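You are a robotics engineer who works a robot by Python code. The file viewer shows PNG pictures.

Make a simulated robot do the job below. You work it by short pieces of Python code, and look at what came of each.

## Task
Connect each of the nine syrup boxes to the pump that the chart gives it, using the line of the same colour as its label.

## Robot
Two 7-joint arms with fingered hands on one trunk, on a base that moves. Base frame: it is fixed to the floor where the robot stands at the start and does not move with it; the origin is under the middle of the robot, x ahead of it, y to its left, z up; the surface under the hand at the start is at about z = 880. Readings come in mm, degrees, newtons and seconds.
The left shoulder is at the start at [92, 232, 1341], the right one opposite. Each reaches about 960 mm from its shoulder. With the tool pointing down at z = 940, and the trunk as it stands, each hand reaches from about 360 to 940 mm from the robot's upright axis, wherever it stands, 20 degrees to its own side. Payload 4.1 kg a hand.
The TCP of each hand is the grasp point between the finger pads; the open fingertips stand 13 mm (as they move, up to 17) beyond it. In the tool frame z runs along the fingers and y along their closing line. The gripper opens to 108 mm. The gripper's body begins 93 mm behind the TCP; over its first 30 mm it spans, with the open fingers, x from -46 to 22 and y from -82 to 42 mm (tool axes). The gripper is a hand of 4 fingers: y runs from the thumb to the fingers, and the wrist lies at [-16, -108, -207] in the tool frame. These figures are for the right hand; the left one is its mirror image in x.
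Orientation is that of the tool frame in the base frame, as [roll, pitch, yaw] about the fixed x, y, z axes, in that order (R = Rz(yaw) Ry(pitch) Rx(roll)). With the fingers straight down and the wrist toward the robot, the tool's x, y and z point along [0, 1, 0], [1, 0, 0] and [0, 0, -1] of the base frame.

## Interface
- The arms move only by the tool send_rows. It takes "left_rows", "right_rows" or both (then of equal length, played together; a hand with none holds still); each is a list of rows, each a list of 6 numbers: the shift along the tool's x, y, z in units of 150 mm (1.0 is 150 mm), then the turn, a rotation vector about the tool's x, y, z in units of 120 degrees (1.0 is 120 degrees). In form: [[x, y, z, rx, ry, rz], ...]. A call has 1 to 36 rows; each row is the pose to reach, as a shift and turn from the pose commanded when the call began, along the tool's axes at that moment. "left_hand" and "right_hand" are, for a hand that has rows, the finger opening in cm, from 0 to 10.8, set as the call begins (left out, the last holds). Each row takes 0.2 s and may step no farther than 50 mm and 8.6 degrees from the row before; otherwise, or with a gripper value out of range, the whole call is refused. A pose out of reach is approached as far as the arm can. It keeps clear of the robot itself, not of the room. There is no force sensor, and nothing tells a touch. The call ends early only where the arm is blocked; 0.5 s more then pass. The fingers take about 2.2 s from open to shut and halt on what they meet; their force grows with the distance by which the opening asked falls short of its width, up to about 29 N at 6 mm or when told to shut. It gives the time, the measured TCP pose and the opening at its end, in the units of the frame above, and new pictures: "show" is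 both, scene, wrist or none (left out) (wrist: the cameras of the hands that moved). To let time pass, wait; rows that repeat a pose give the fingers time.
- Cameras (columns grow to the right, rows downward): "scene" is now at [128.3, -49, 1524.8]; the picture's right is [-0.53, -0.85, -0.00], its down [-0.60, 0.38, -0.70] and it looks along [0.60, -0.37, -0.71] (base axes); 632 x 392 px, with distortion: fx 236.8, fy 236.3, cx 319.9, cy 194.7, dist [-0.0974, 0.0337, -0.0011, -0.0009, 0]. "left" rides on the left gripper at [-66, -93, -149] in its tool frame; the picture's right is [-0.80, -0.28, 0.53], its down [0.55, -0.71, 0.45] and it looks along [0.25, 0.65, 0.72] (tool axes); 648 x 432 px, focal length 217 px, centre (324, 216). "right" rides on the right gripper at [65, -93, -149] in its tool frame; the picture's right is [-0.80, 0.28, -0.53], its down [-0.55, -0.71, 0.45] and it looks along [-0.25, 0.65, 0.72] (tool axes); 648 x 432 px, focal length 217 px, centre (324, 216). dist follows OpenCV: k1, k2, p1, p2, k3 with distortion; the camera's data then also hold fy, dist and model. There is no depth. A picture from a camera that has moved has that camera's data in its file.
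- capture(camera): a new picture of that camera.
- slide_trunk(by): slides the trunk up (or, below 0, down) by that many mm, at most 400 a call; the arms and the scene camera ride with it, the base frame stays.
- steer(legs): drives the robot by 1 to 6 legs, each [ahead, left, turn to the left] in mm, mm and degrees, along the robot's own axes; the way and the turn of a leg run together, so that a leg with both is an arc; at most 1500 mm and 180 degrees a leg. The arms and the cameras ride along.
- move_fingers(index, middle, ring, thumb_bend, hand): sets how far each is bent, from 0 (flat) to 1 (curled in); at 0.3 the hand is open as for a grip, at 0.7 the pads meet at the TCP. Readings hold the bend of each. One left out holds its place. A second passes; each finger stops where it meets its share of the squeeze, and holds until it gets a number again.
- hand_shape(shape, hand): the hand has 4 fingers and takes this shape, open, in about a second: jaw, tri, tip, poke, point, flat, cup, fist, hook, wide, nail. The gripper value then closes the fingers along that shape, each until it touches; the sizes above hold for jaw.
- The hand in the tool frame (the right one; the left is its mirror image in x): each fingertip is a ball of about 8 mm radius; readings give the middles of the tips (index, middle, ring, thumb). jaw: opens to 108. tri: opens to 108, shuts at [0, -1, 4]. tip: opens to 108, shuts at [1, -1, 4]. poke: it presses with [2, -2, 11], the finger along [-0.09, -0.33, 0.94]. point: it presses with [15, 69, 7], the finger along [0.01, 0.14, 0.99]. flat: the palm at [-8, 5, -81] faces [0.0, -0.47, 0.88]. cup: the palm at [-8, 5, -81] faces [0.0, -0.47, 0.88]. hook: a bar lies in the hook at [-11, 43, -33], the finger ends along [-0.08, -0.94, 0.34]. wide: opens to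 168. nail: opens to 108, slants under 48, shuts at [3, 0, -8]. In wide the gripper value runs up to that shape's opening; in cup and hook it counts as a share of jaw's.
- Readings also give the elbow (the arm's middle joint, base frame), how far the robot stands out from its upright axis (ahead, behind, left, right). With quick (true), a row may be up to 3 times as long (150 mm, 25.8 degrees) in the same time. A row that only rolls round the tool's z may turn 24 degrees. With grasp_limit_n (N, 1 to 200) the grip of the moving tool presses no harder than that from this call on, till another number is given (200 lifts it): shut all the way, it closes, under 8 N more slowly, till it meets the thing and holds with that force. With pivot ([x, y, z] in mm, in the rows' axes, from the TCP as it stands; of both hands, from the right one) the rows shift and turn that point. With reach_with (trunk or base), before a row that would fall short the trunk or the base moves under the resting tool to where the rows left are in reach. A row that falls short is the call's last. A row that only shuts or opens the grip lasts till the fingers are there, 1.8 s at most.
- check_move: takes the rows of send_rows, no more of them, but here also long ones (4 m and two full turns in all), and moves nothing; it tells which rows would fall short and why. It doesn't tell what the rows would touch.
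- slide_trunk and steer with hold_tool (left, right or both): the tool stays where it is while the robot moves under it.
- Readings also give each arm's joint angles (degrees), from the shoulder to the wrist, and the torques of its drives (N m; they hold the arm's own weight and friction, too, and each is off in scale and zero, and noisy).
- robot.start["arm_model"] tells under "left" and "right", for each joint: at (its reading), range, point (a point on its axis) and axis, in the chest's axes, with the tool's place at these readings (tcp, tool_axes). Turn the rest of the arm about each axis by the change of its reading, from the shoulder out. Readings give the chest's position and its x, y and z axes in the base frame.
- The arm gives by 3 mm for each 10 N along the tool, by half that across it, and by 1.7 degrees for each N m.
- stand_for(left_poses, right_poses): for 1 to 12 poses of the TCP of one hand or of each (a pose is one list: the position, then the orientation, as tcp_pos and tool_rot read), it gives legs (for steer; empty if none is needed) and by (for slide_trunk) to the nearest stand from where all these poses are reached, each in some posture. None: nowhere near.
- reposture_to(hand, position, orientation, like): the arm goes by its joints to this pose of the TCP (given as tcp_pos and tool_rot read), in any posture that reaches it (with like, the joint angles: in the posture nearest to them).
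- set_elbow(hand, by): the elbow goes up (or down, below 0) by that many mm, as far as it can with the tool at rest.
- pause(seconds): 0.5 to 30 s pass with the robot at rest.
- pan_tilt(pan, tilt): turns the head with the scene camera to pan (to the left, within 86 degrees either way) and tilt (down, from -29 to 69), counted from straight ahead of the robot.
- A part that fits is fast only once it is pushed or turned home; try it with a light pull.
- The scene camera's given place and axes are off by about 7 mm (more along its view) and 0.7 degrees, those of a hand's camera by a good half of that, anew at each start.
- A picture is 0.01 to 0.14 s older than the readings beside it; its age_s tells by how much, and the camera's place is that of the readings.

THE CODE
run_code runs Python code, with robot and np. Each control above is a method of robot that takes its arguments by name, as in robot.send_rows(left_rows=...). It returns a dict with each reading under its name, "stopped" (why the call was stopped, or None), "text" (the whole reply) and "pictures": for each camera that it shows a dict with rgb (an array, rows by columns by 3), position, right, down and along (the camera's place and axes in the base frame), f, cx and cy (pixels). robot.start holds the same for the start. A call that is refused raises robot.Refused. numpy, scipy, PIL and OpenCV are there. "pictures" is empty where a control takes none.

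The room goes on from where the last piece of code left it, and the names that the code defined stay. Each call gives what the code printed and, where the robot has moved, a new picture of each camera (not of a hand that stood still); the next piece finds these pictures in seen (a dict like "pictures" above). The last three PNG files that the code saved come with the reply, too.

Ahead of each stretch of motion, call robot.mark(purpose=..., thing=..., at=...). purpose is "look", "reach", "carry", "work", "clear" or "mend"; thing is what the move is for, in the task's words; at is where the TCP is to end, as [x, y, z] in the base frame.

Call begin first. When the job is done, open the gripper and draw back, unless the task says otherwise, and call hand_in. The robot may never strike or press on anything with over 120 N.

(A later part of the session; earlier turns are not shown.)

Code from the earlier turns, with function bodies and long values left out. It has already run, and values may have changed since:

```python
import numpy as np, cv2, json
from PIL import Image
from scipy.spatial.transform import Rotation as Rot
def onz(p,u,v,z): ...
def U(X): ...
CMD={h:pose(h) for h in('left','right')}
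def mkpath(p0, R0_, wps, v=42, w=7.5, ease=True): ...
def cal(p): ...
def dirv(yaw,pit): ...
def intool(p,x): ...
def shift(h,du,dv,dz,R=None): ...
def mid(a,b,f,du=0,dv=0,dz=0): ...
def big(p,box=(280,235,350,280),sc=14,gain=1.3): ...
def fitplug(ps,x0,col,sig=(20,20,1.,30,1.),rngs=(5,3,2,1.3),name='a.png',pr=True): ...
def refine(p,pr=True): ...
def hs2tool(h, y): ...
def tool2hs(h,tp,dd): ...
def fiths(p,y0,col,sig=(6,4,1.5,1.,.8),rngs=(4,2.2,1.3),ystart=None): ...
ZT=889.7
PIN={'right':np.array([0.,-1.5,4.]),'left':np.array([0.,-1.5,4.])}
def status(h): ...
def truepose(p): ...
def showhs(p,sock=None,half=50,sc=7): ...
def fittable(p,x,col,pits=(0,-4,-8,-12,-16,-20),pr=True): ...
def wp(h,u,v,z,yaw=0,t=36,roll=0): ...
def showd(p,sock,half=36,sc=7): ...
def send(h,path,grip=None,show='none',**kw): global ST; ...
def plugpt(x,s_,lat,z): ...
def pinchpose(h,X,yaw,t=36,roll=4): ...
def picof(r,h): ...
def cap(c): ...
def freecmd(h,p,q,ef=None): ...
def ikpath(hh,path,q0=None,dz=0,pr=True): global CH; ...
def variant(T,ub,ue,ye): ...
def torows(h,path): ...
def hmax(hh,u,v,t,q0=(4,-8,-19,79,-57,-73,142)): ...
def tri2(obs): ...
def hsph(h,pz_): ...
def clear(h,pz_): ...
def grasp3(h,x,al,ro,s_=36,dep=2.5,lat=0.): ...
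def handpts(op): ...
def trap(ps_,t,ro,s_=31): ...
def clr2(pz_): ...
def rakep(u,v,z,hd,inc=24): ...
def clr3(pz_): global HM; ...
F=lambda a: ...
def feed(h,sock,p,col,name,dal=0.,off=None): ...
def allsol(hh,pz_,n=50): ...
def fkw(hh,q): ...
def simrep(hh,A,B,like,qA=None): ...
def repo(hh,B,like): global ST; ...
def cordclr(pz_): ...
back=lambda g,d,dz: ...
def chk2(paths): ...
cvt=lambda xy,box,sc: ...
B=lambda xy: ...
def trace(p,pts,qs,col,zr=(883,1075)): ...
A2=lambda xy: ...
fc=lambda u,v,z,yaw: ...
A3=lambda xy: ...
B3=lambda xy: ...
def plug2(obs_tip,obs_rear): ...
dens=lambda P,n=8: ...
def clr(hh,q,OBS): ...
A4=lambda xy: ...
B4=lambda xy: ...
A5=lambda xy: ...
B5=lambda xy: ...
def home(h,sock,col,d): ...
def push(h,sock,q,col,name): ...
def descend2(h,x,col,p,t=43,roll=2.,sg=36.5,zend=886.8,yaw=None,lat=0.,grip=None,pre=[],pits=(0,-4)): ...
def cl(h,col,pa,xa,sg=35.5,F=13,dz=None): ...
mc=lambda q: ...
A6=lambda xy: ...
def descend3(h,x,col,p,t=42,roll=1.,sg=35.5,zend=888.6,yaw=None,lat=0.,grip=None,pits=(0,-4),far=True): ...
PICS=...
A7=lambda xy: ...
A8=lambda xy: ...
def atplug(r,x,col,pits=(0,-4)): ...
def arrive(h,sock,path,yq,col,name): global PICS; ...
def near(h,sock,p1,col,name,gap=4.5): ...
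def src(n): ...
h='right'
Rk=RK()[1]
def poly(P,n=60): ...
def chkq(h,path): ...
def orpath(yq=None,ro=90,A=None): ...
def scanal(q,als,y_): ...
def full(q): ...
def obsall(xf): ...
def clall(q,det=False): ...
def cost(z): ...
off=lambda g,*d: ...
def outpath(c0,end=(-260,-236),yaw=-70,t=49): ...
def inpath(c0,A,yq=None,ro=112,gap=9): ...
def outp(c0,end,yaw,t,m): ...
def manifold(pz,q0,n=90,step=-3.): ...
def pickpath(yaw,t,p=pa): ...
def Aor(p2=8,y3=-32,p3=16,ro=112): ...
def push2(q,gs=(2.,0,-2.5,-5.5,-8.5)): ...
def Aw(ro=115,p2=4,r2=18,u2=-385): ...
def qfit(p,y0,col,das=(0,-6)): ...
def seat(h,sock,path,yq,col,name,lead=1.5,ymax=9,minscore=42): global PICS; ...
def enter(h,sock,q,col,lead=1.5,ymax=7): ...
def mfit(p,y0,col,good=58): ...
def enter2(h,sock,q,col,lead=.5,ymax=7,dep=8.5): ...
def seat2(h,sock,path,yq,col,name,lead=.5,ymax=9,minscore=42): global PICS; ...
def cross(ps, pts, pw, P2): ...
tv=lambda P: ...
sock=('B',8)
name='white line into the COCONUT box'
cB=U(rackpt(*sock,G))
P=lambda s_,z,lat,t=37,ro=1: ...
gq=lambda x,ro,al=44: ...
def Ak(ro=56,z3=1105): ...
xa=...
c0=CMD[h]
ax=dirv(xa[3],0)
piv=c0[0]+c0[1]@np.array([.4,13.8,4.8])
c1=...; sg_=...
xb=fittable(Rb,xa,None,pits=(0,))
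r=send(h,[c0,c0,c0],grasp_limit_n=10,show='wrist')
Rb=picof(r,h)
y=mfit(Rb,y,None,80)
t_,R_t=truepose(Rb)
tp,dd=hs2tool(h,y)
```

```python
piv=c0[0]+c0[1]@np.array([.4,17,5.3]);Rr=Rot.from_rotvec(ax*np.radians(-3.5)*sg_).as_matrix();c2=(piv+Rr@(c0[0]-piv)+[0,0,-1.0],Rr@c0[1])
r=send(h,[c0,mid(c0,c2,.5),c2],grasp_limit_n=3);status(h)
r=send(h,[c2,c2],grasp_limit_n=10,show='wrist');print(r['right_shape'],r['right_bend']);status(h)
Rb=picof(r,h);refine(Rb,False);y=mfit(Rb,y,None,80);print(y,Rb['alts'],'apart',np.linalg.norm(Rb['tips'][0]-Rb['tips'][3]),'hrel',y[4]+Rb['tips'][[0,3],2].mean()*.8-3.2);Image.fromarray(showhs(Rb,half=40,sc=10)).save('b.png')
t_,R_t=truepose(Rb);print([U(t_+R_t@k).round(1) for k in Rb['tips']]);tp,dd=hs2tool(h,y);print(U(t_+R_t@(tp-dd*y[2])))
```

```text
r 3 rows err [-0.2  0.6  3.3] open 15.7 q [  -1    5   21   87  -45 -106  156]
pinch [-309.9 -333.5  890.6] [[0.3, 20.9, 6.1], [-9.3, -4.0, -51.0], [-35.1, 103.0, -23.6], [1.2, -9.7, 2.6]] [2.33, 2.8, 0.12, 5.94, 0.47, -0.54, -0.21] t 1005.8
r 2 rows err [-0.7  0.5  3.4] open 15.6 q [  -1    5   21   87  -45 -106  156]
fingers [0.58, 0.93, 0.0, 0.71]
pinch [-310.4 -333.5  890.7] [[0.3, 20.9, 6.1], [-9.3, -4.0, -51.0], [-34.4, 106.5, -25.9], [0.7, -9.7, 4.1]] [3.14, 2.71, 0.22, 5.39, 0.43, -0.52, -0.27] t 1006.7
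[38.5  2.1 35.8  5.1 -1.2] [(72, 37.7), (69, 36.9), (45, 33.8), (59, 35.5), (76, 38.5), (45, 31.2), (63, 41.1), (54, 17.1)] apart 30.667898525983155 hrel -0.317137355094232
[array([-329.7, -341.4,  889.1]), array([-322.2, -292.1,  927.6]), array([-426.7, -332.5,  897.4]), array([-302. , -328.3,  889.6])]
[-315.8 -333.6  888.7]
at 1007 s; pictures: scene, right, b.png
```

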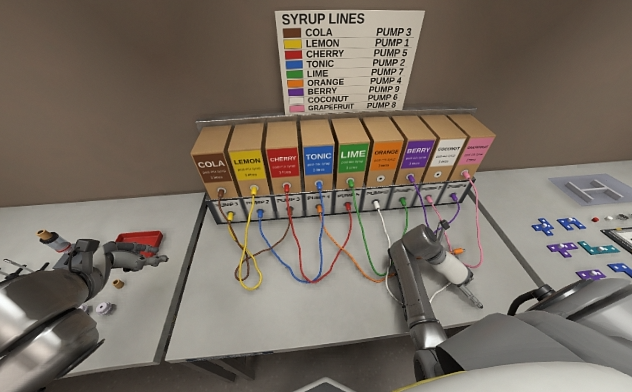

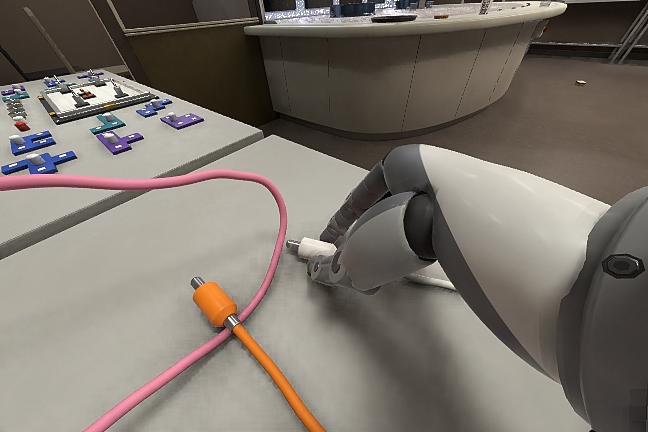

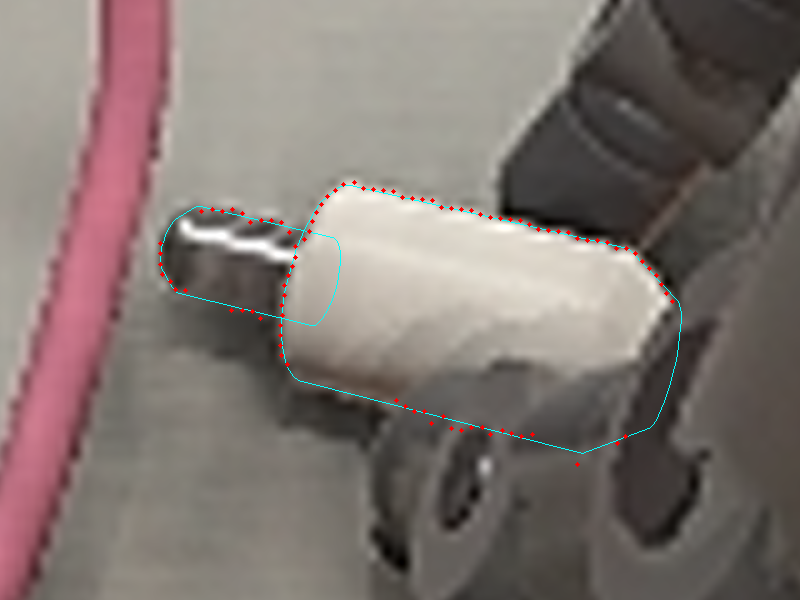

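```python
c3=CMD[h];robot.mark(purpose='carry',thing=name,at=list(map(float,gq([*cB,0,0],56)[0])))
Rr=Rot.from_rotvec(ax*np.radians(3)*sg_).as_matrix();c4=(piv+Rr@(c3[0]-piv)+[0,0,36],Rr@c3[1]);c4=off(c4,-4,3,0)
r=send(h,[off(c3,0,0,4),mid(c3,c4,.35),mid(c3,c4,.75),c4]);print(r['right_fingertips'],r['time_s'])
r=robot.move_fingers(ring=.745,hand=h);ST=r;print(r['right_bend'],r['right_fingertips'],r['time_s'])
b1=r['right_bend'][2]
if b1>.15: r=robot.pause(seconds=float(np.clip((.75-b1)/.3,.5,2)));ST=r;print(r['right_bend'],r['right_fingertips'],r['time_s'])
Rb=cap(h);refine(Rb,False);y=mfit(Rb,y,None,70);print(y,Rb['alts'],'apart',np.linalg.norm(Rb['tips'][0]-Rb['tips'][3]),'hrel',y[4]+Rb['tips'][[0,3],2].mean()*.8-3.2);Image.fromarray(showhs(Rb,half=40,sc=10)).save('b.png')
```

```text
r 4 rows err [ 0.5 -1.2 -1.2] open 16.5 q [  -2    5   21   95  -44 -110  152]
[[-0.4, 20.1, 5.7], [-9.3, -4.0, -51.0], [-34.4, 106.5, -25.9], [-0.5, -10.5, 3.6]] 1007.9
[0.59, 0.93, 0.14, 0.7] [[-0.4, 20.1, 5.7], [-9.3, -4.0, -51.0], [-32.9, 87.2, -10.5], [-0.5, -10.5, 3.6]] 1009.4
[38.7  4.4 36.3  4.1 -2.9] [(80, 38.7), (67, 39.4)] apart 30.672137193224735 hrel -2.4114164434100953
at 1009 s; pictures: scene, right, b.png
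```

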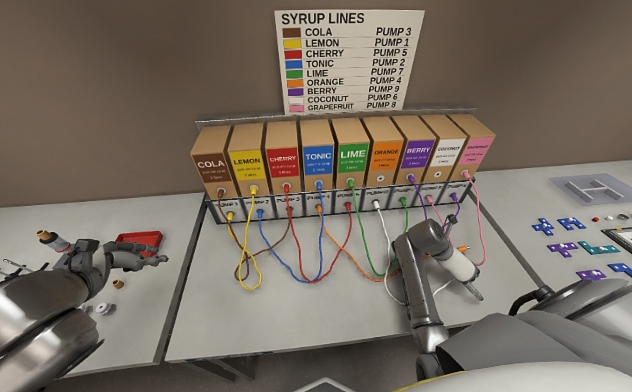

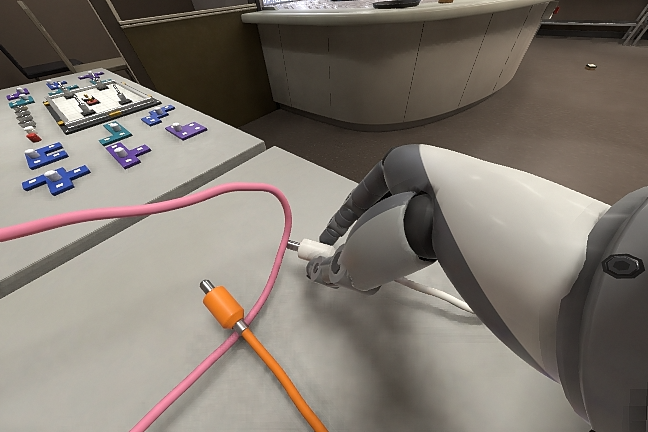

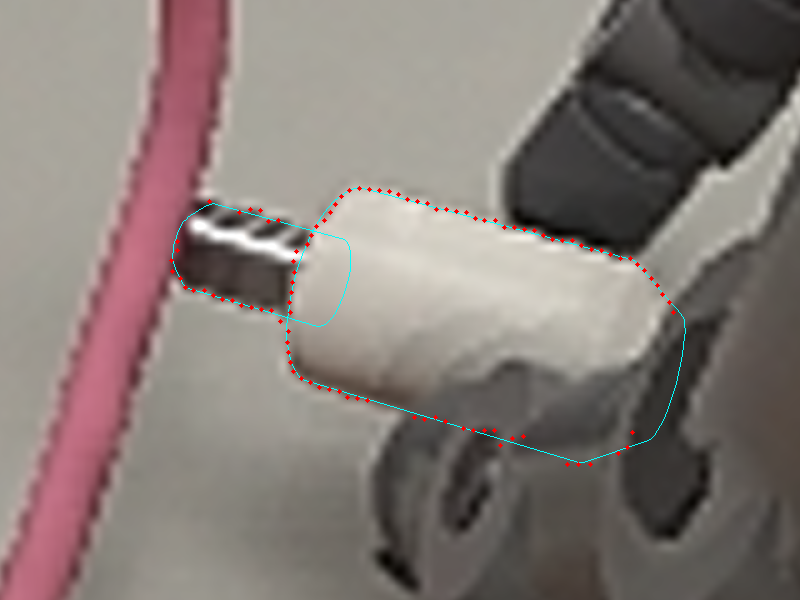

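```python
r=robot.pause(seconds=.5);ST=r;print(r['right_bend'],r['right_fingertips'],r['time_s'])
b1=r['right_bend'][2]
if .3<b1<.7: r=robot.pause(seconds=float(np.clip((.75-b1)/.28,.5,2)));ST=r;print(r['right_bend'],r['right_fingertips'],r['time_s'])
Rb=cap(h);refine(Rb,False);y=mfit(Rb,y,None,70);print(y,Rb['alts'],'apart',np.linalg.norm(Rb['tips'][0]-Rb['tips'][3]),'hrel',y[4]+Rb['tips'][[0,3],2].mean()*.8-3.2);Image.fromarray(showhs(Rb,half=40,sc=10)).save('b.png')
```

```text
[0.59, 0.93, 0.17, 0.7] [[-0.4, 20.1, 5.7], [-9.3, -4.0, -51.0], [-32.5, 82.1, -7.4], [-0.5, -10.5, 3.6]] 1009.9
[37.7  4.3 36.1  4.1 -3. ] [(90, 37.7), (90, 37.1)] apart 30.672137193224735 hrel -2.481950827813062
at 1010 s; pictures: scene, b.png
```

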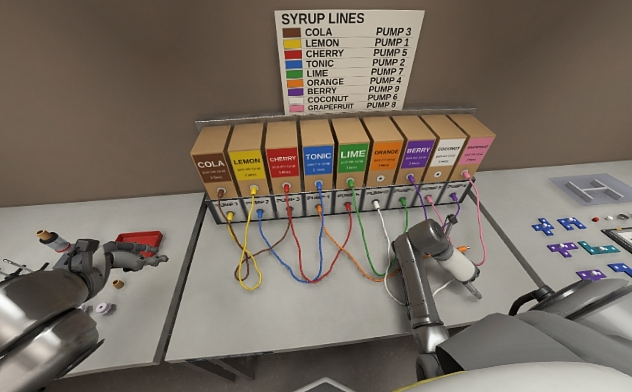

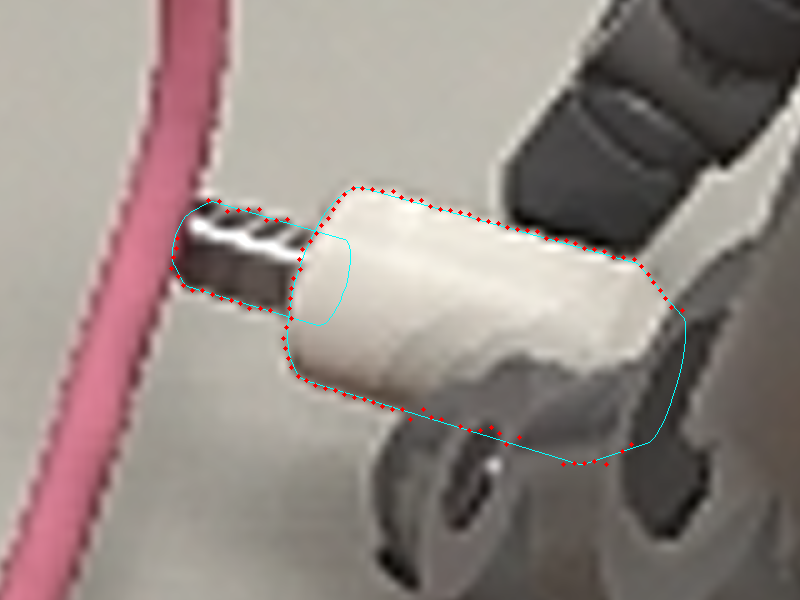

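```python
bk=-dirv(xa[3],0)@Rk
r=send(h,[shift(h,*(bk*k+[0,0,-z_])) for k,z_ in ((5,0),(12,1),(18,1))],show='wrist');print(r['right_bend'],r['right_fingertips'],r['time_s'])
Rb=picof(r,h);refine(Rb,False);y=mfit(Rb,y,None,70);print(y,Rb['alts'],'hrel',y[4]+Rb['tips'][[0,3],2].mean()*.8-3.2);Image.fromarray(showhs(Rb,half=40,sc=10)).save('a.png')
r=robot.pause(seconds=3);ST=r;print(r['right_bend'],r['right_fingertips'],r['time_s'])
Rb=cap(h);refine(Rb,False);y=mfit(Rb,y,None,70);print(y,Rb['alts'],'apart',np.linalg.norm(Rb['tips'][0]-Rb['tips'][3]),'hrel',y[4]+Rb['tips'][[0,3],2].mean()*.8-3.2);Image.fromarray(showhs(Rb,half=40,sc=10)).save('b.png')
```

```text
r 3 rows err [ 1.8 -1.7  0.9] open 16.4 q [  -2    2   21   97  -46 -110  152]
[0.59, 0.93, 0.17, 0.7] [[-0.4, 20.1, 5.7], [-9.3, -4.0, -51.0], [-32.5, 82.1, -7.4], [-0.5, -10.5, 3.6]] 1011.0
[32.3  3.7 36.3  4.3 -3.2] [(80, 32.3), (80, 31.9)] hrel -2.6456779468990455
[0.59, 0.93, 0.17, 0.7] [[-0.4, 20.1, 5.7], [-9.3, -4.0, -51.0], [-32.5, 82.1, -7.4], [-0.5, -10.5, 3.6]] 1014.0
[31.6  4.  36.1  3.9 -2.7] [(84, 31.6), (79, 31.3)] apart 30.672137193224735 hrel -2.2281684937632944
at 1014 s; pictures: scene, right, a.png, b.png
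```

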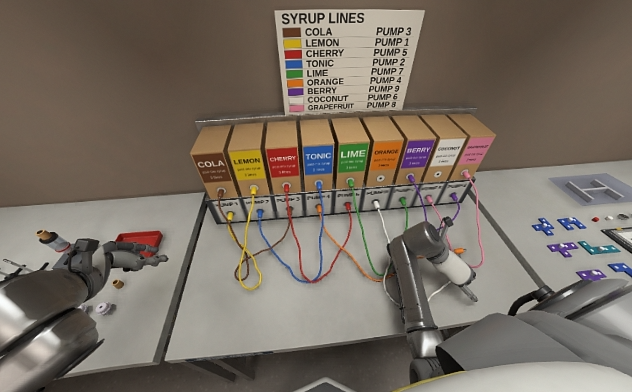

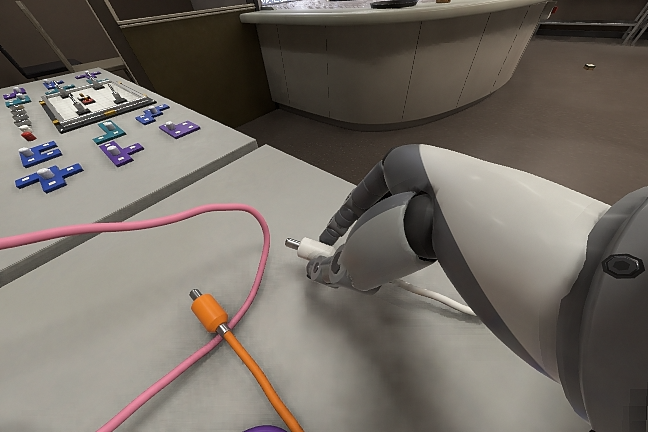

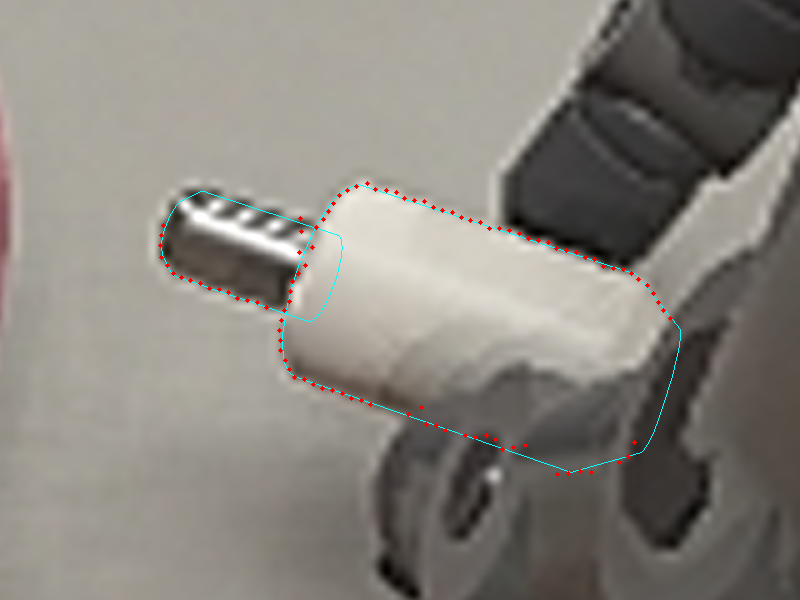

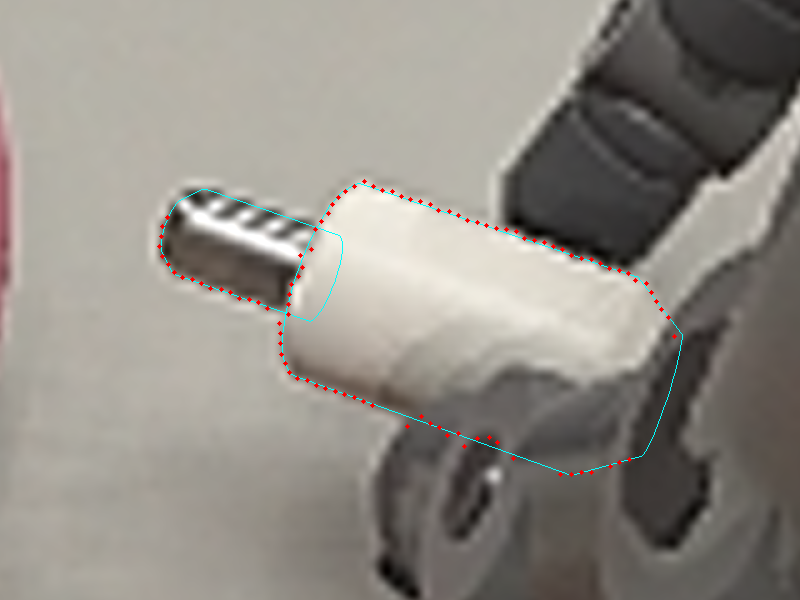

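```python
r=send(h,[shift(h,0,0,1)],grasp_limit_n=16);print(r['right_bend'],r['right_fingertips'],r['time_s'])
r=robot.move_fingers(ring=.745,hand=h);ST=r;print(r['right_bend'],r['right_fingertips'],r['time_s'])
if r['right_bend'][2]>.3: r=robot.pause(seconds=1.);ST=r;print(r['right_bend'],r['right_fingertips'],r['time_s'])
Rb=cap(h);refine(Rb,False);y=mfit(Rb,y,None,70);print(y,Rb['alts'],'apart',np.linalg.norm(Rb['tips'][0]-Rb['tips'][3]),'hrel',y[4]+Rb['tips'][[0,3],2].mean()*.8-3.2);Image.fromarray(showhs(Rb,half=40,sc=10)).save('b.png')
```

```text
r 1 rows err [ 1.8 -1.7  0.5] open 16.3 q [  -2    2   21   97  -46 -110  152]
[0.59, 0.93, 0.26, 0.7] [[-0.4, 20.1, 5.7], [-9.3, -4.0, -51.0], [-31.4, 68.4, -0.1], [-0.5, -10.5, 3.6]] 1014.7
[0.59, 0.93, 0.48, 0.7] [[-0.4, 20.1, 5.7], [-9.3, -4.0, -51.0], [-28.5, 35.7, 3.9], [-0.5, -10.5, 3.6]] 1015.8
[0.59, 0.93, 0.5, 0.7] [[-0.4, 20.1, 5.7], [-9.3, -4.0, -51.0], [-28.6, 32.7, 4.7], [-0.5, -10.5, 3.6]] 1016.8
[30.5  3.6 36.3  4.3 -3.4] [(84, 30.5), (82, 30.4)] apart 30.672137193224735 hrel -2.856364757684899
at 1017 s; pictures: scene, b.png
```

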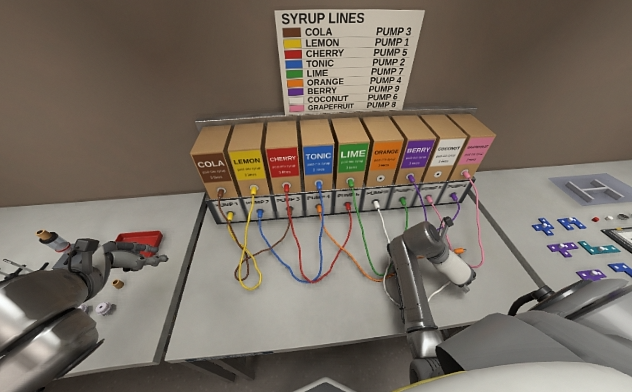

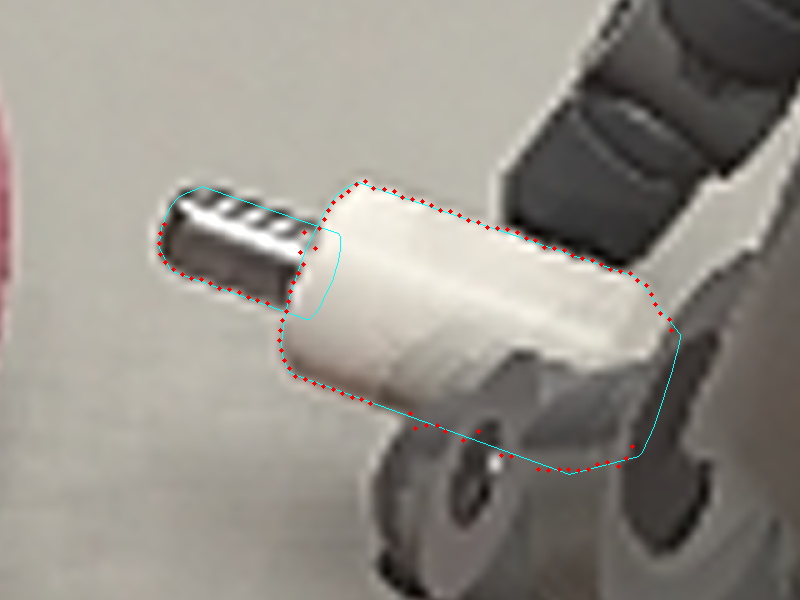

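```python
r=robot.move_fingers(ring=.745,hand=h);ST=r;print(r['right_bend'],r['right_fingertips'],r['time_s'])
Rb=cap(h);refine(Rb,False);y=mfit(Rb,y+[5,3,0,0,0],None,70);print(y,Rb['alts'],'apart',np.linalg.norm(Rb['tips'][0]-Rb['tips'][3]),'hrel',y[4]+Rb['tips'][[0,3],2].mean()*.8-3.2);Image.fromarray(showhs(Rb,half=40,sc=10)).save('b.png')
tp,dd=hs2tool(h,y);rt=np.array(r['right_fingertips'][2]);e=rt-tp;s_=-(e@dd);print('ring along',s_,'offset from axis',e+s_*dd,np.linalg.norm(e+s_*dd))
```

```text
[0.59, 0.93, 0.7, 0.7] [[-0.4, 20.1, 5.7], [-9.3, -4.0, -51.0], [-27.9, 9.4, -2.0], [-0.5, -10.5, 3.6]] 1017.8
[38.9 10.3 36.2  4.7 -4.5] [(71, 38.9), (71, 37.8)] apart 30.672137193224735 hrel -3.9517862827403993
ring along 60.370292309886615 offset from axis [-6.6  9.1  5.5] 12.46560522032159
at 1018 s; pictures: scene, b.png
```

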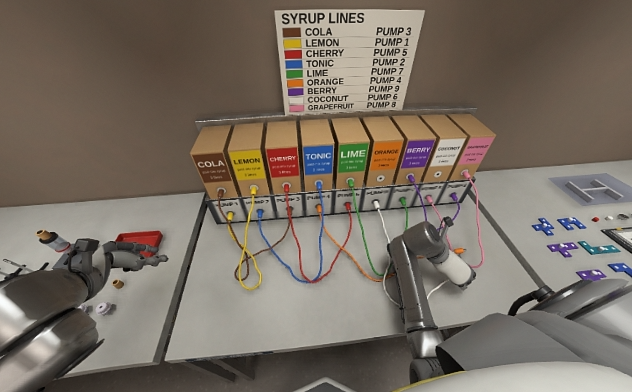

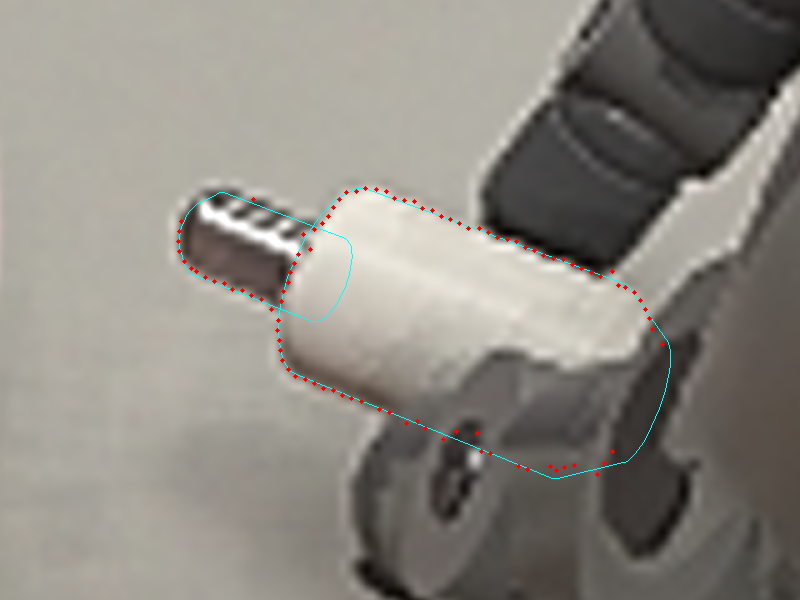

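```python
def Ak(ro=56,z3=1105): return [([-283,-352,985,-48,0],16),([-215,-355,1065,-26,4],36),([-125,-342,1085,-8,4],ro-4),([-45,-336,1065,0,1],ro)]
gq=lambda x,ro,al=44:grasp3(h,np.array(x,float),al,ro,35,-2.,4.)
pth=inpath(CMD[h],Ak(56),np.array([45,6,36,4.5,-4]),56,10);okk=chkq(h,pth);print(okk)
r=robot.move_fingers(ring=.745,hand=h);ST=r;print(r['right_bend'],r['right_fingertips'],r['time_s'])
Rb=cap(h);refine(Rb,False);y=mfit(Rb,y+[6,0,0,0,0],None,60);hr=y[4]+Rb['tips'][[0,3],2].mean()*.8-3.2;print(y,Rb['alts'],'hrel',hr)
d=None
if okk[0] and Rb['score']>45 and hr>-6 and 30<y[0]<58:
    path=inpath(CMD[h],Ak(56),y,56,10)
    d,p3=seat2(h,sock,path,y,None,name);print(d)
    Image.fromarray(np.hstack([showhs(p,half=36,sc=6) for p in [Rb]+PICS[:2]])).save('a.png')
    Image.fromarray(showd(p3,sock,sc=9) if p3.get('insock') else showhs(p3,sock,half=36,sc=10)).save('c.png')
else: Image.fromarray(showhs(Rb,half=40,sc=10)).save('b.png')
```

```text
(True, 'every row is in reach')
[0.59, 0.93, 0.73, 0.69] [[0.0, 19.0, 4.7], [-9.3, -4.0, -51.0], [-26.5, 0.5, -5.8], [-0.2, -12.2, 4.4]] 1018.9
[59.9 21.9 36.4  3.4 -6.3] [(30, 53.9), (34, 42.4), (24, 44.3), (30, 42.4), (35, 59.9), (32, 36.0), (32, 47.8), (30, 24.1)] hrel -5.829116969394505
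at 1019 s; pictures: scene, b.png
```

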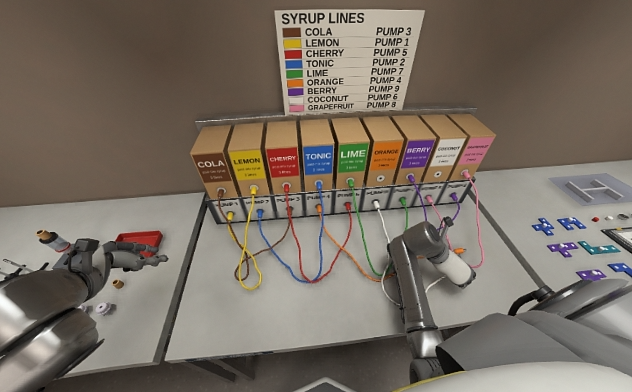

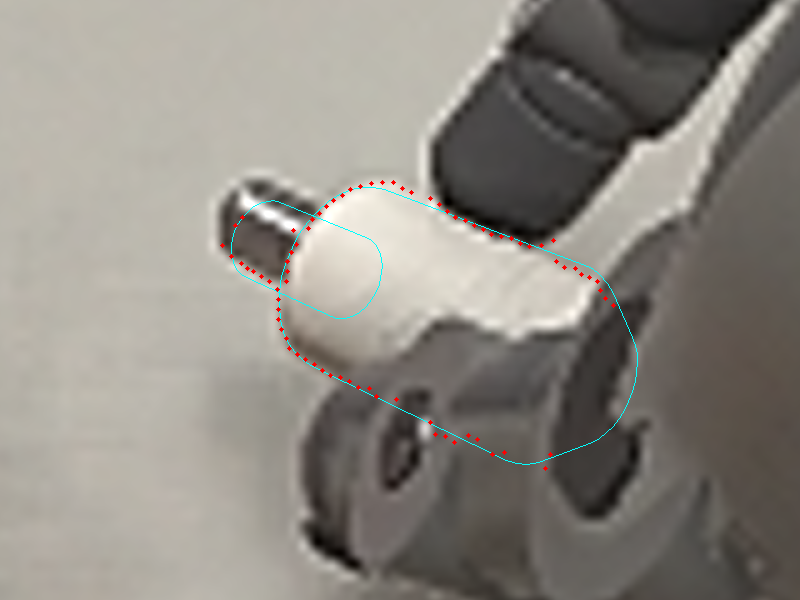

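```python
Rb=cap(h);refine(Rb,False);out=[]
for al in (42,50,58):
    for be in (14,22,30):
        for hz in (-3,-7):
            qq=dict(Rb);fiths(qq,np.array([al,be,36,3,hz]),None,[8,8,3,1.2,3]);out.append((qq['score'],qq))
out.sort(key=lambda a:-a[0])
for s_,qq in out[:5]: print(round(s_),qq['y'])
Image.fromarray(showhs(out[0][1],half=40,sc=10)).save('b.png');Image.fromarray(big(Rb,(230,140,520,360),4,1.2)).save('a.png')
```

```text
72 [49.8 21.7 34.4  3.8 -7.8]
70 [49.8 21.6 33.8  3.4 -7. ]
70 [50.2 21.3 34.2  3.7 -7.4]
68 [50.2 21.6 34.2  3.6 -7.3]
49 [72.  30.1 40.6  1.7 -4.9]
at 1019 s; pictures: b.png, a.png
```

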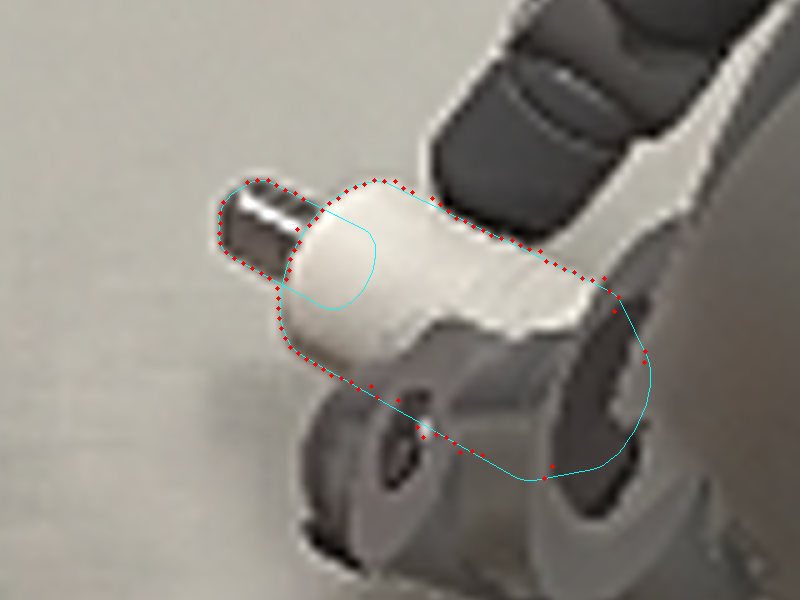

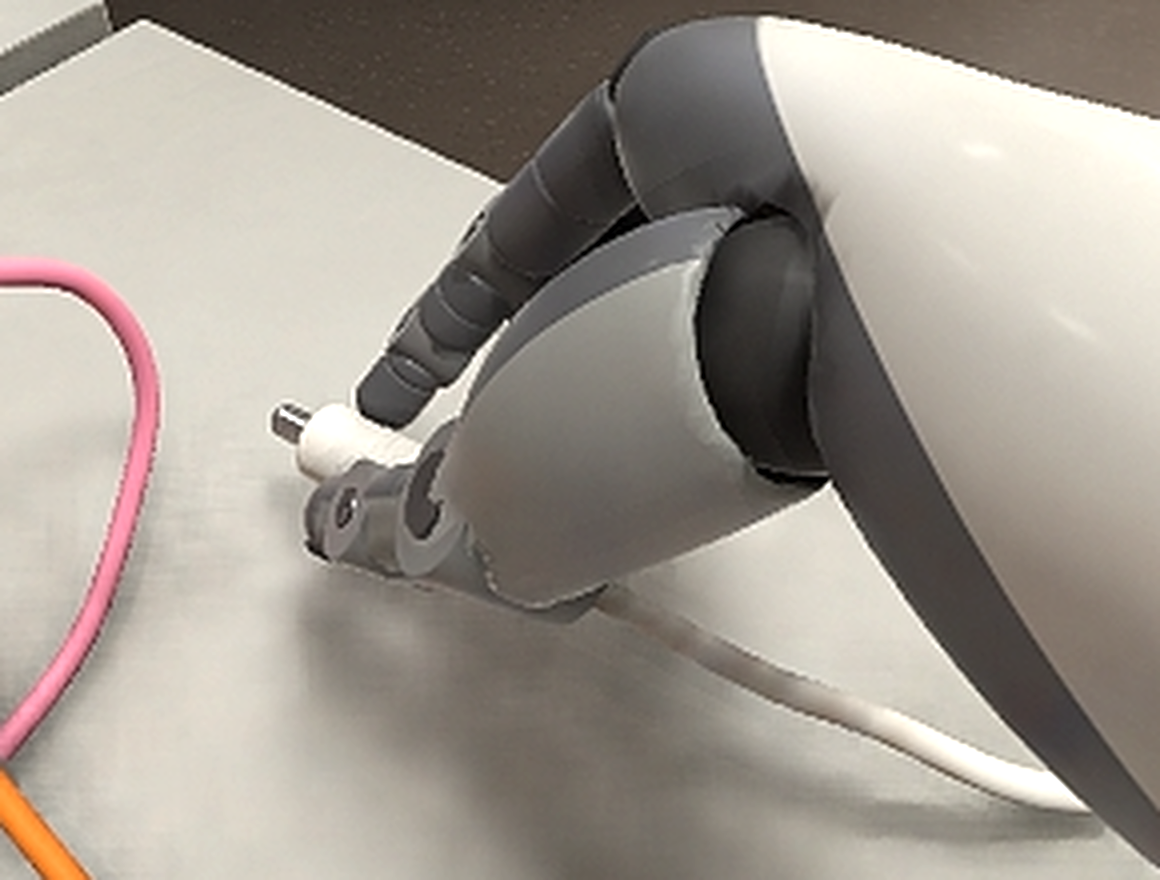

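```python
pc=U(CMD[h][0]+CMD[h][1]@PIN[h]);print(pc)
hd=-62
Q=lambda z,du=0,dv=0,t=47,ro=-3:wp(h,pc[0]-4+du,pc[1]+2+dv,z,hd,t,ro)
rows=mkpath(*CMD[h],[Q(916),Q(897)],v=10,w=3);print(len(rows),chkq(h,rows+[Q(888)]));ikpath(h,rows)
okk=chkq(h,rows+[Q(888)])[0]
if okk:
    robot.mark(purpose='mend',thing='white line, free plug',at=list(map(float,Q(890)[0])))
    r=robot.move_fingers(ring=0.,hand=h);ST=r;print(r['right_bend'],r['time_s'])
    r=send(h,mkpath(*CMD[h],[Q(920)],v=10,w=2.6),show='wrist');print(r['right_bend'],r['right_fingertips'],r['time_s'])
    Rb=picof(r,h);refine(Rb,False);y=mfit(Rb,[45,10,34,3.7,-7.],None,65);print(y,Rb['alts']);Image.fromarray(showhs(Rb,half=40,sc=10)).save('b.png')
```

```text
[-321.  -314.6  924.2]
8 (True, 'every row is in reach')
max err 0 bad rows [] min margin 6 last [5, -15, 44, 88, -74, -81, 153]
[0.61, 0.93, 0.51, 0.7] 1020.2
r 7 rows err [ 0.2 -0.2  0.8] open 12.6 q [  -7    1   16   94  -54 -104  159]
[0.61, 0.93, 0.12, 0.71] [[0.1, 17.2, 4.7], [-9.3, -4.0, -51.0], [-34.2, 90.1, -11.6], [1.3, -9.4, 4.5]] 1022.1
[32.7 -2.5 34.4  3.4 -6.6] [(11, 43.7), (14, 40.0), (14, 44.7), (12, 34.2), (14, 47.3), (14, 32.7), (12, 45.7), (11, 24.3)]
at 1022 s; pictures: scene, right, b.png
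```

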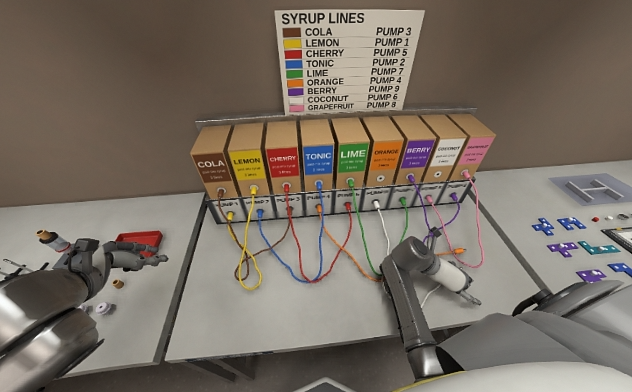

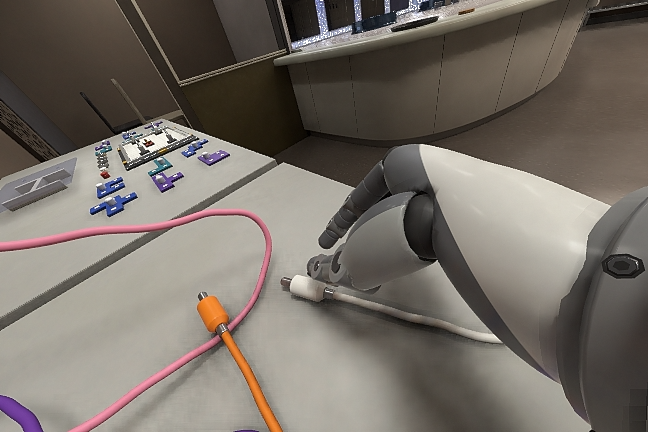

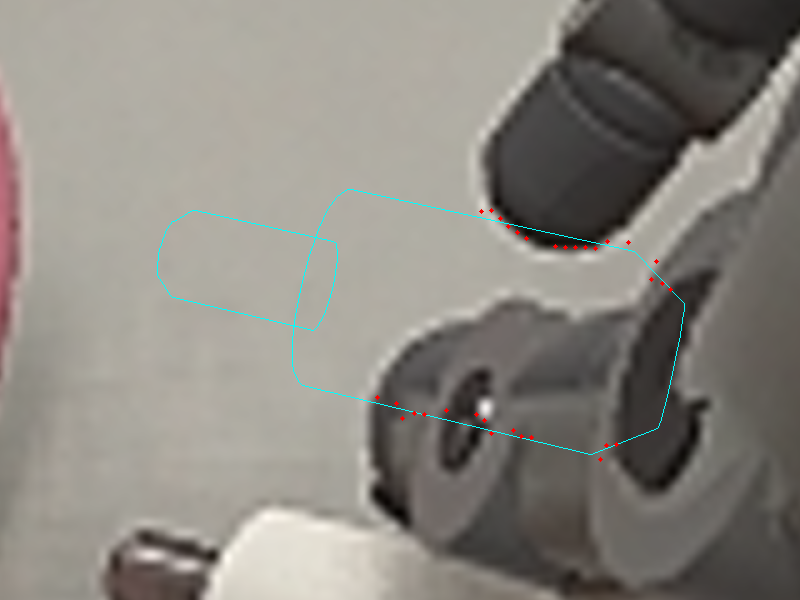

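```python
X0=U(onz(cal(Rb),282,281.5,ZT));X1=U(onz(cal(Rb),330,295,ZT));x=np.r_[X0[:2],ZT,np.degrees(np.arctan2(*(X0-X1)[[1,0]])),0];print(x)
x1=fitplug([Rb],x,None,sig=(20,20,.3,10,.5),name='a.png')
r=robot.move_fingers(thumb_bend=.56,hand=h);ST=r;print(r['right_bend'],r['right_fingertips'],r['time_s'])
ph=cap(h);refine(ph,False);x1=fitplug([ph],x1,None,sig=(20,20,.3,6,.5),name='b.png')
xk=np.r_[x1[:2],ZT,x1[3],0];TP=47;f=lambda s_,z,lat,ro=-3:freecmd(h,ph,pinchpose(h,plugpt(xk,s_,lat,z),xk[3],TP,ro),ef=[0,-.7,1.5])
rows=[f(32,916,-3),f(32,905,-3),f(32,897,-3),f(32,892,-3)];print(chkq(h,rows+[f(32,888,0)]),U(rows[0][0])-U(CMD[h][0]))
q_=f(32,890,0);print([U(q_[0]+q_[1]@np.array(k)).round(1) for k in r['right_fingertips']])
```

```text
[-293.7 -346.6  889.7  -66.7    0. ]
plug [-294.3 -347.8  889.8  -67.     0. ] med 0.15 n 102
[0.61, 0.93, 0.0, 0.53] [[0.1, 17.2, 4.7], [-9.3, -4.0, -51.0], [-34.8, 104.4, -26.2], [-2.5, -27.5, 3.3]] 1023.0
plug [-294.2 -347.7  889.8  -65.9   -0.1] med 0.15 n 81
(True, 'every row is in reach') [15.3 -6.9 -5.2]
[array([-323.9, -326.6,  889.4]), array([-322.3, -274.2,  919.4]), array([-422.5, -319.8,  889.4]), array([-284.3, -305.8,  886.1])]
at 1023 s; pictures: scene, right, a.png, b.png
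```

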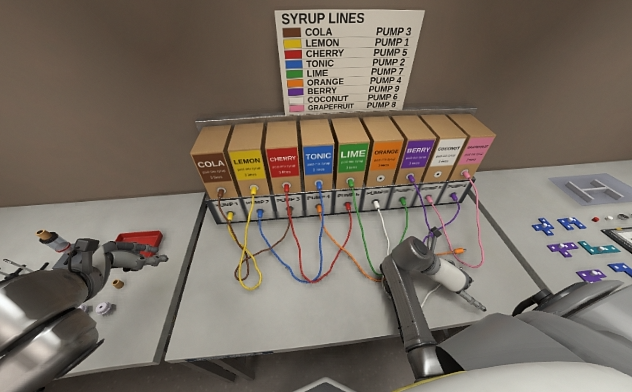

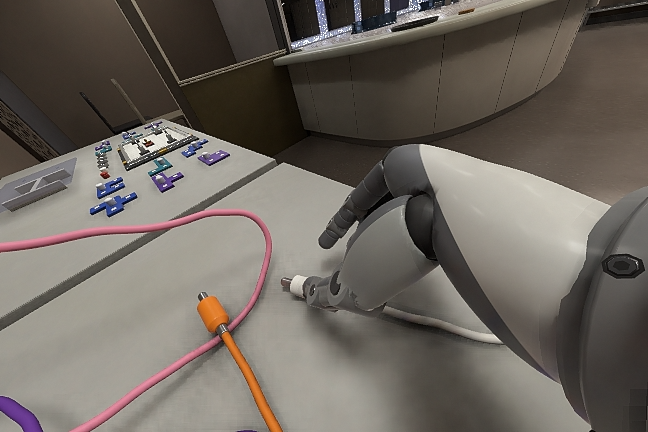

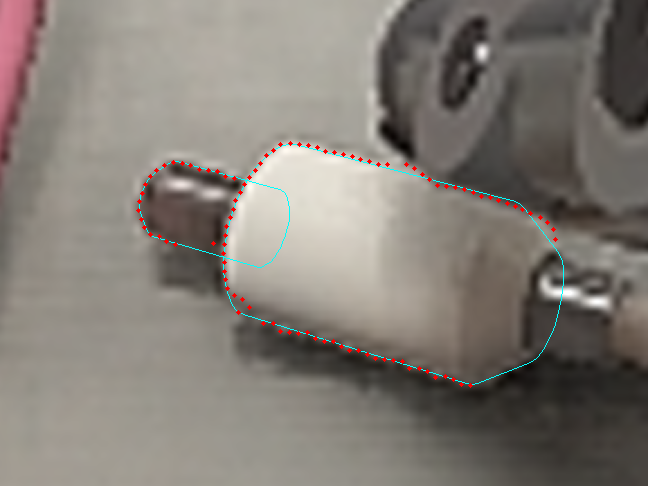

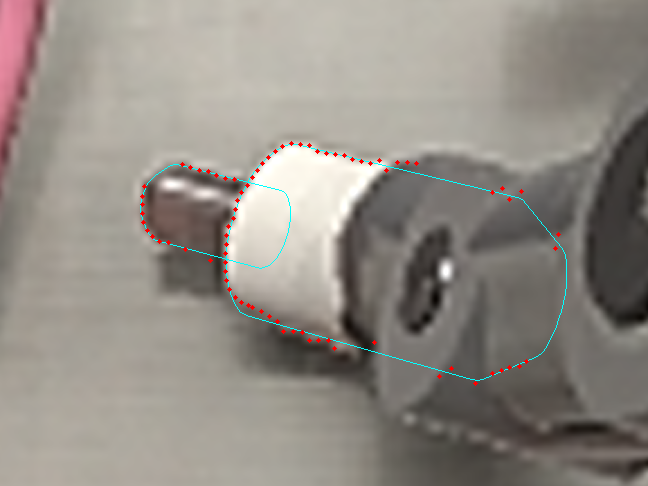

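```python
xk=np.r_[x1[:2],ZT,-66.7,0]
robot.mark(purpose='reach',thing='white line, free plug',at=list(map(float,f(31,889,0)[0])))
r=send(h,[f(33,917,-5),f(31.5,909,-3),f(31,900,-3),f(31,895,-3),f(31,893,-2.5)],show='wrist',grasp_limit_n=12);status(h);pa,xa=atplug(r,xk,None,pits=(0,));print(r['right_bend'])
t_,R_t=truepose(pa);print([U(t_+R_t@k).round(1) for k in pa['tips']])
```

```text
r 5 rows err [ 1.7 -1.6  1.6] open 30.2 q [  -2    2   19   84  -53 -103  165]
pinch [-306.8 -321.7  893.4] [[0.1, 17.2, 4.7], [-9.3, -4.0, -51.0], [-34.8, 104.4, -26.2], [-2.5, -27.5, 3.3]] [3.66, 3.17, 0.27, 7.22, -0.59, -0.4, -0.01] t 1024.5
[(0, 93)]
plug [-293.7 -343.7  889.7  -66.    -0.1] in hand [47.2 -0.8 29.9 -4.3 -2.2]
by size [47.4  0.3 29.3 -5.1 -1.1]
[0.61, 0.93, 0.0, 0.52]
[array([-325.3, -325.4,  892.5]), array([-323.2, -273.1,  922.6]), array([-423.9, -317.1,  892. ]), array([-285.4, -305.2,  889.5])]
at 1024 s; pictures: scene, right, a.png
```

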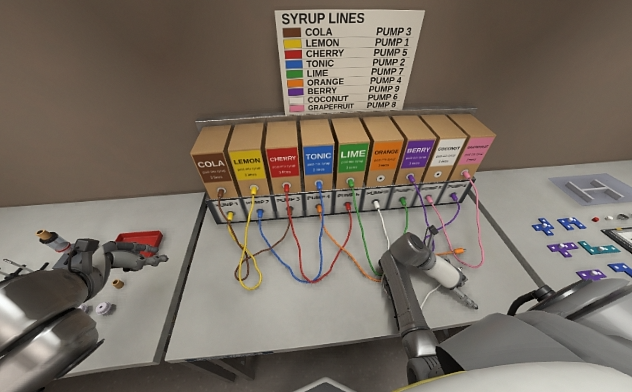

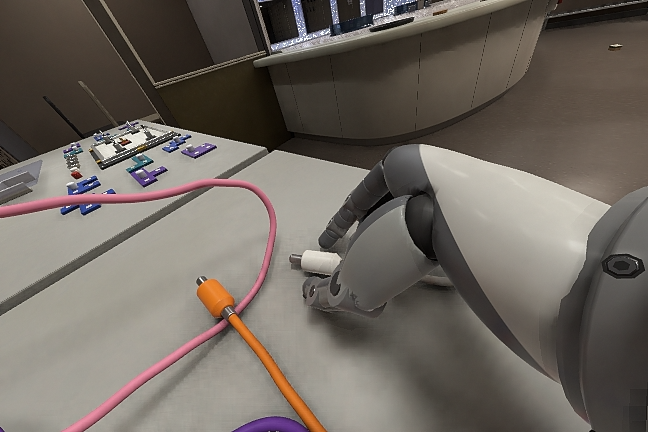

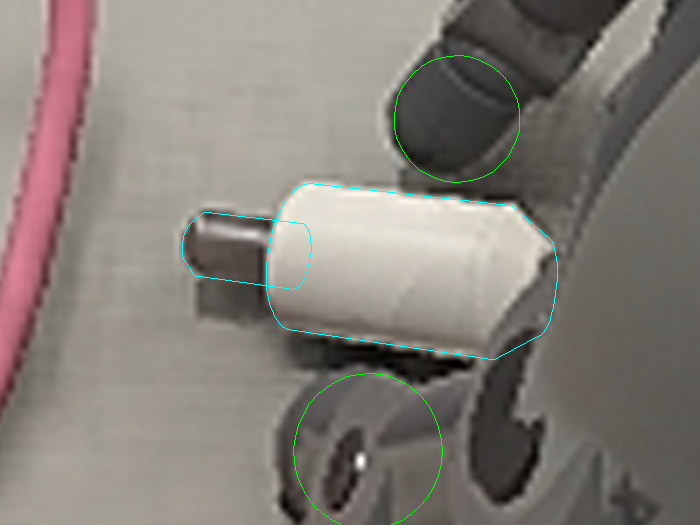

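```python
r=send(h,[shift(h,3.9,1.75,1.0)])
r=robot.move_fingers(thumb_bend=.625,hand=h);ST=r;print(r['right_bend'],r['right_fingertips'])
r=send(h,[shift(h,0,0,-3),shift(h,0,0,-6.2)],show='wrist');status(h)
Rb=picof(r,h);refine(Rb,False);y=mfit(Rb,[47,0,30,-.5,0],None,75);print(y,Rb['alts'],'apart',np.linalg.norm(Rb['tips'][0]-Rb['tips'][3]),'hrel',y[4]+Rb['tips'][[0,3],2].mean()*.68-2.7);Image.fromarray(showhs(Rb,half=40,sc=10)).save('b.png')
t_,R_t=truepose(Rb);print([U(t_+R_t@k).round(1) for k in Rb['tips']]);tp,dd=hs2tool(h,y);print(U(t_+R_t@(tp-dd*y[2])))
```

```text
r 1 rows err [ 0.1 -1.  -0.4] open 28.6 q [  -1    2   19   84  -54 -103  165]
[0.61, 0.93, 0.0, 0.64] [[0.1, 17.2, 4.7], [-9.3, -4.0, -51.0], [-34.8, 104.4, -26.2], [-0.3, -15.7, 3.1]]
r 2 rows err [ 2.4 -1.5  3.7] open 17.9 q [  -1    2   19   83  -54 -103  165]
pinch [-302.2 -319.9  890.3] [[0.1, 17.2, 4.7], [-9.3, -4.0, -51.0], [-34.8, 104.4, -26.2], [0.0, -14.7, 1.8]] [3.38, 2.18, 0.42, 5.09, 0.46, -0.54, -0.32] t 1026.8
[48.  -0.4 29.3  0.6 -0.3] [(86, 48.0), (86, 47.3)] apart 32.03170304557658 hrel -0.7986685749588855
[array([-319.6, -326. ,  890.8]), array([-317.5, -273.6,  920.6]), array([-418.1, -317.9,  890. ]), array([-291.1, -311.4,  891.2])]
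[-304.5 -318.9  890.1]
at 1027 s; pictures: scene, right, b.png
```

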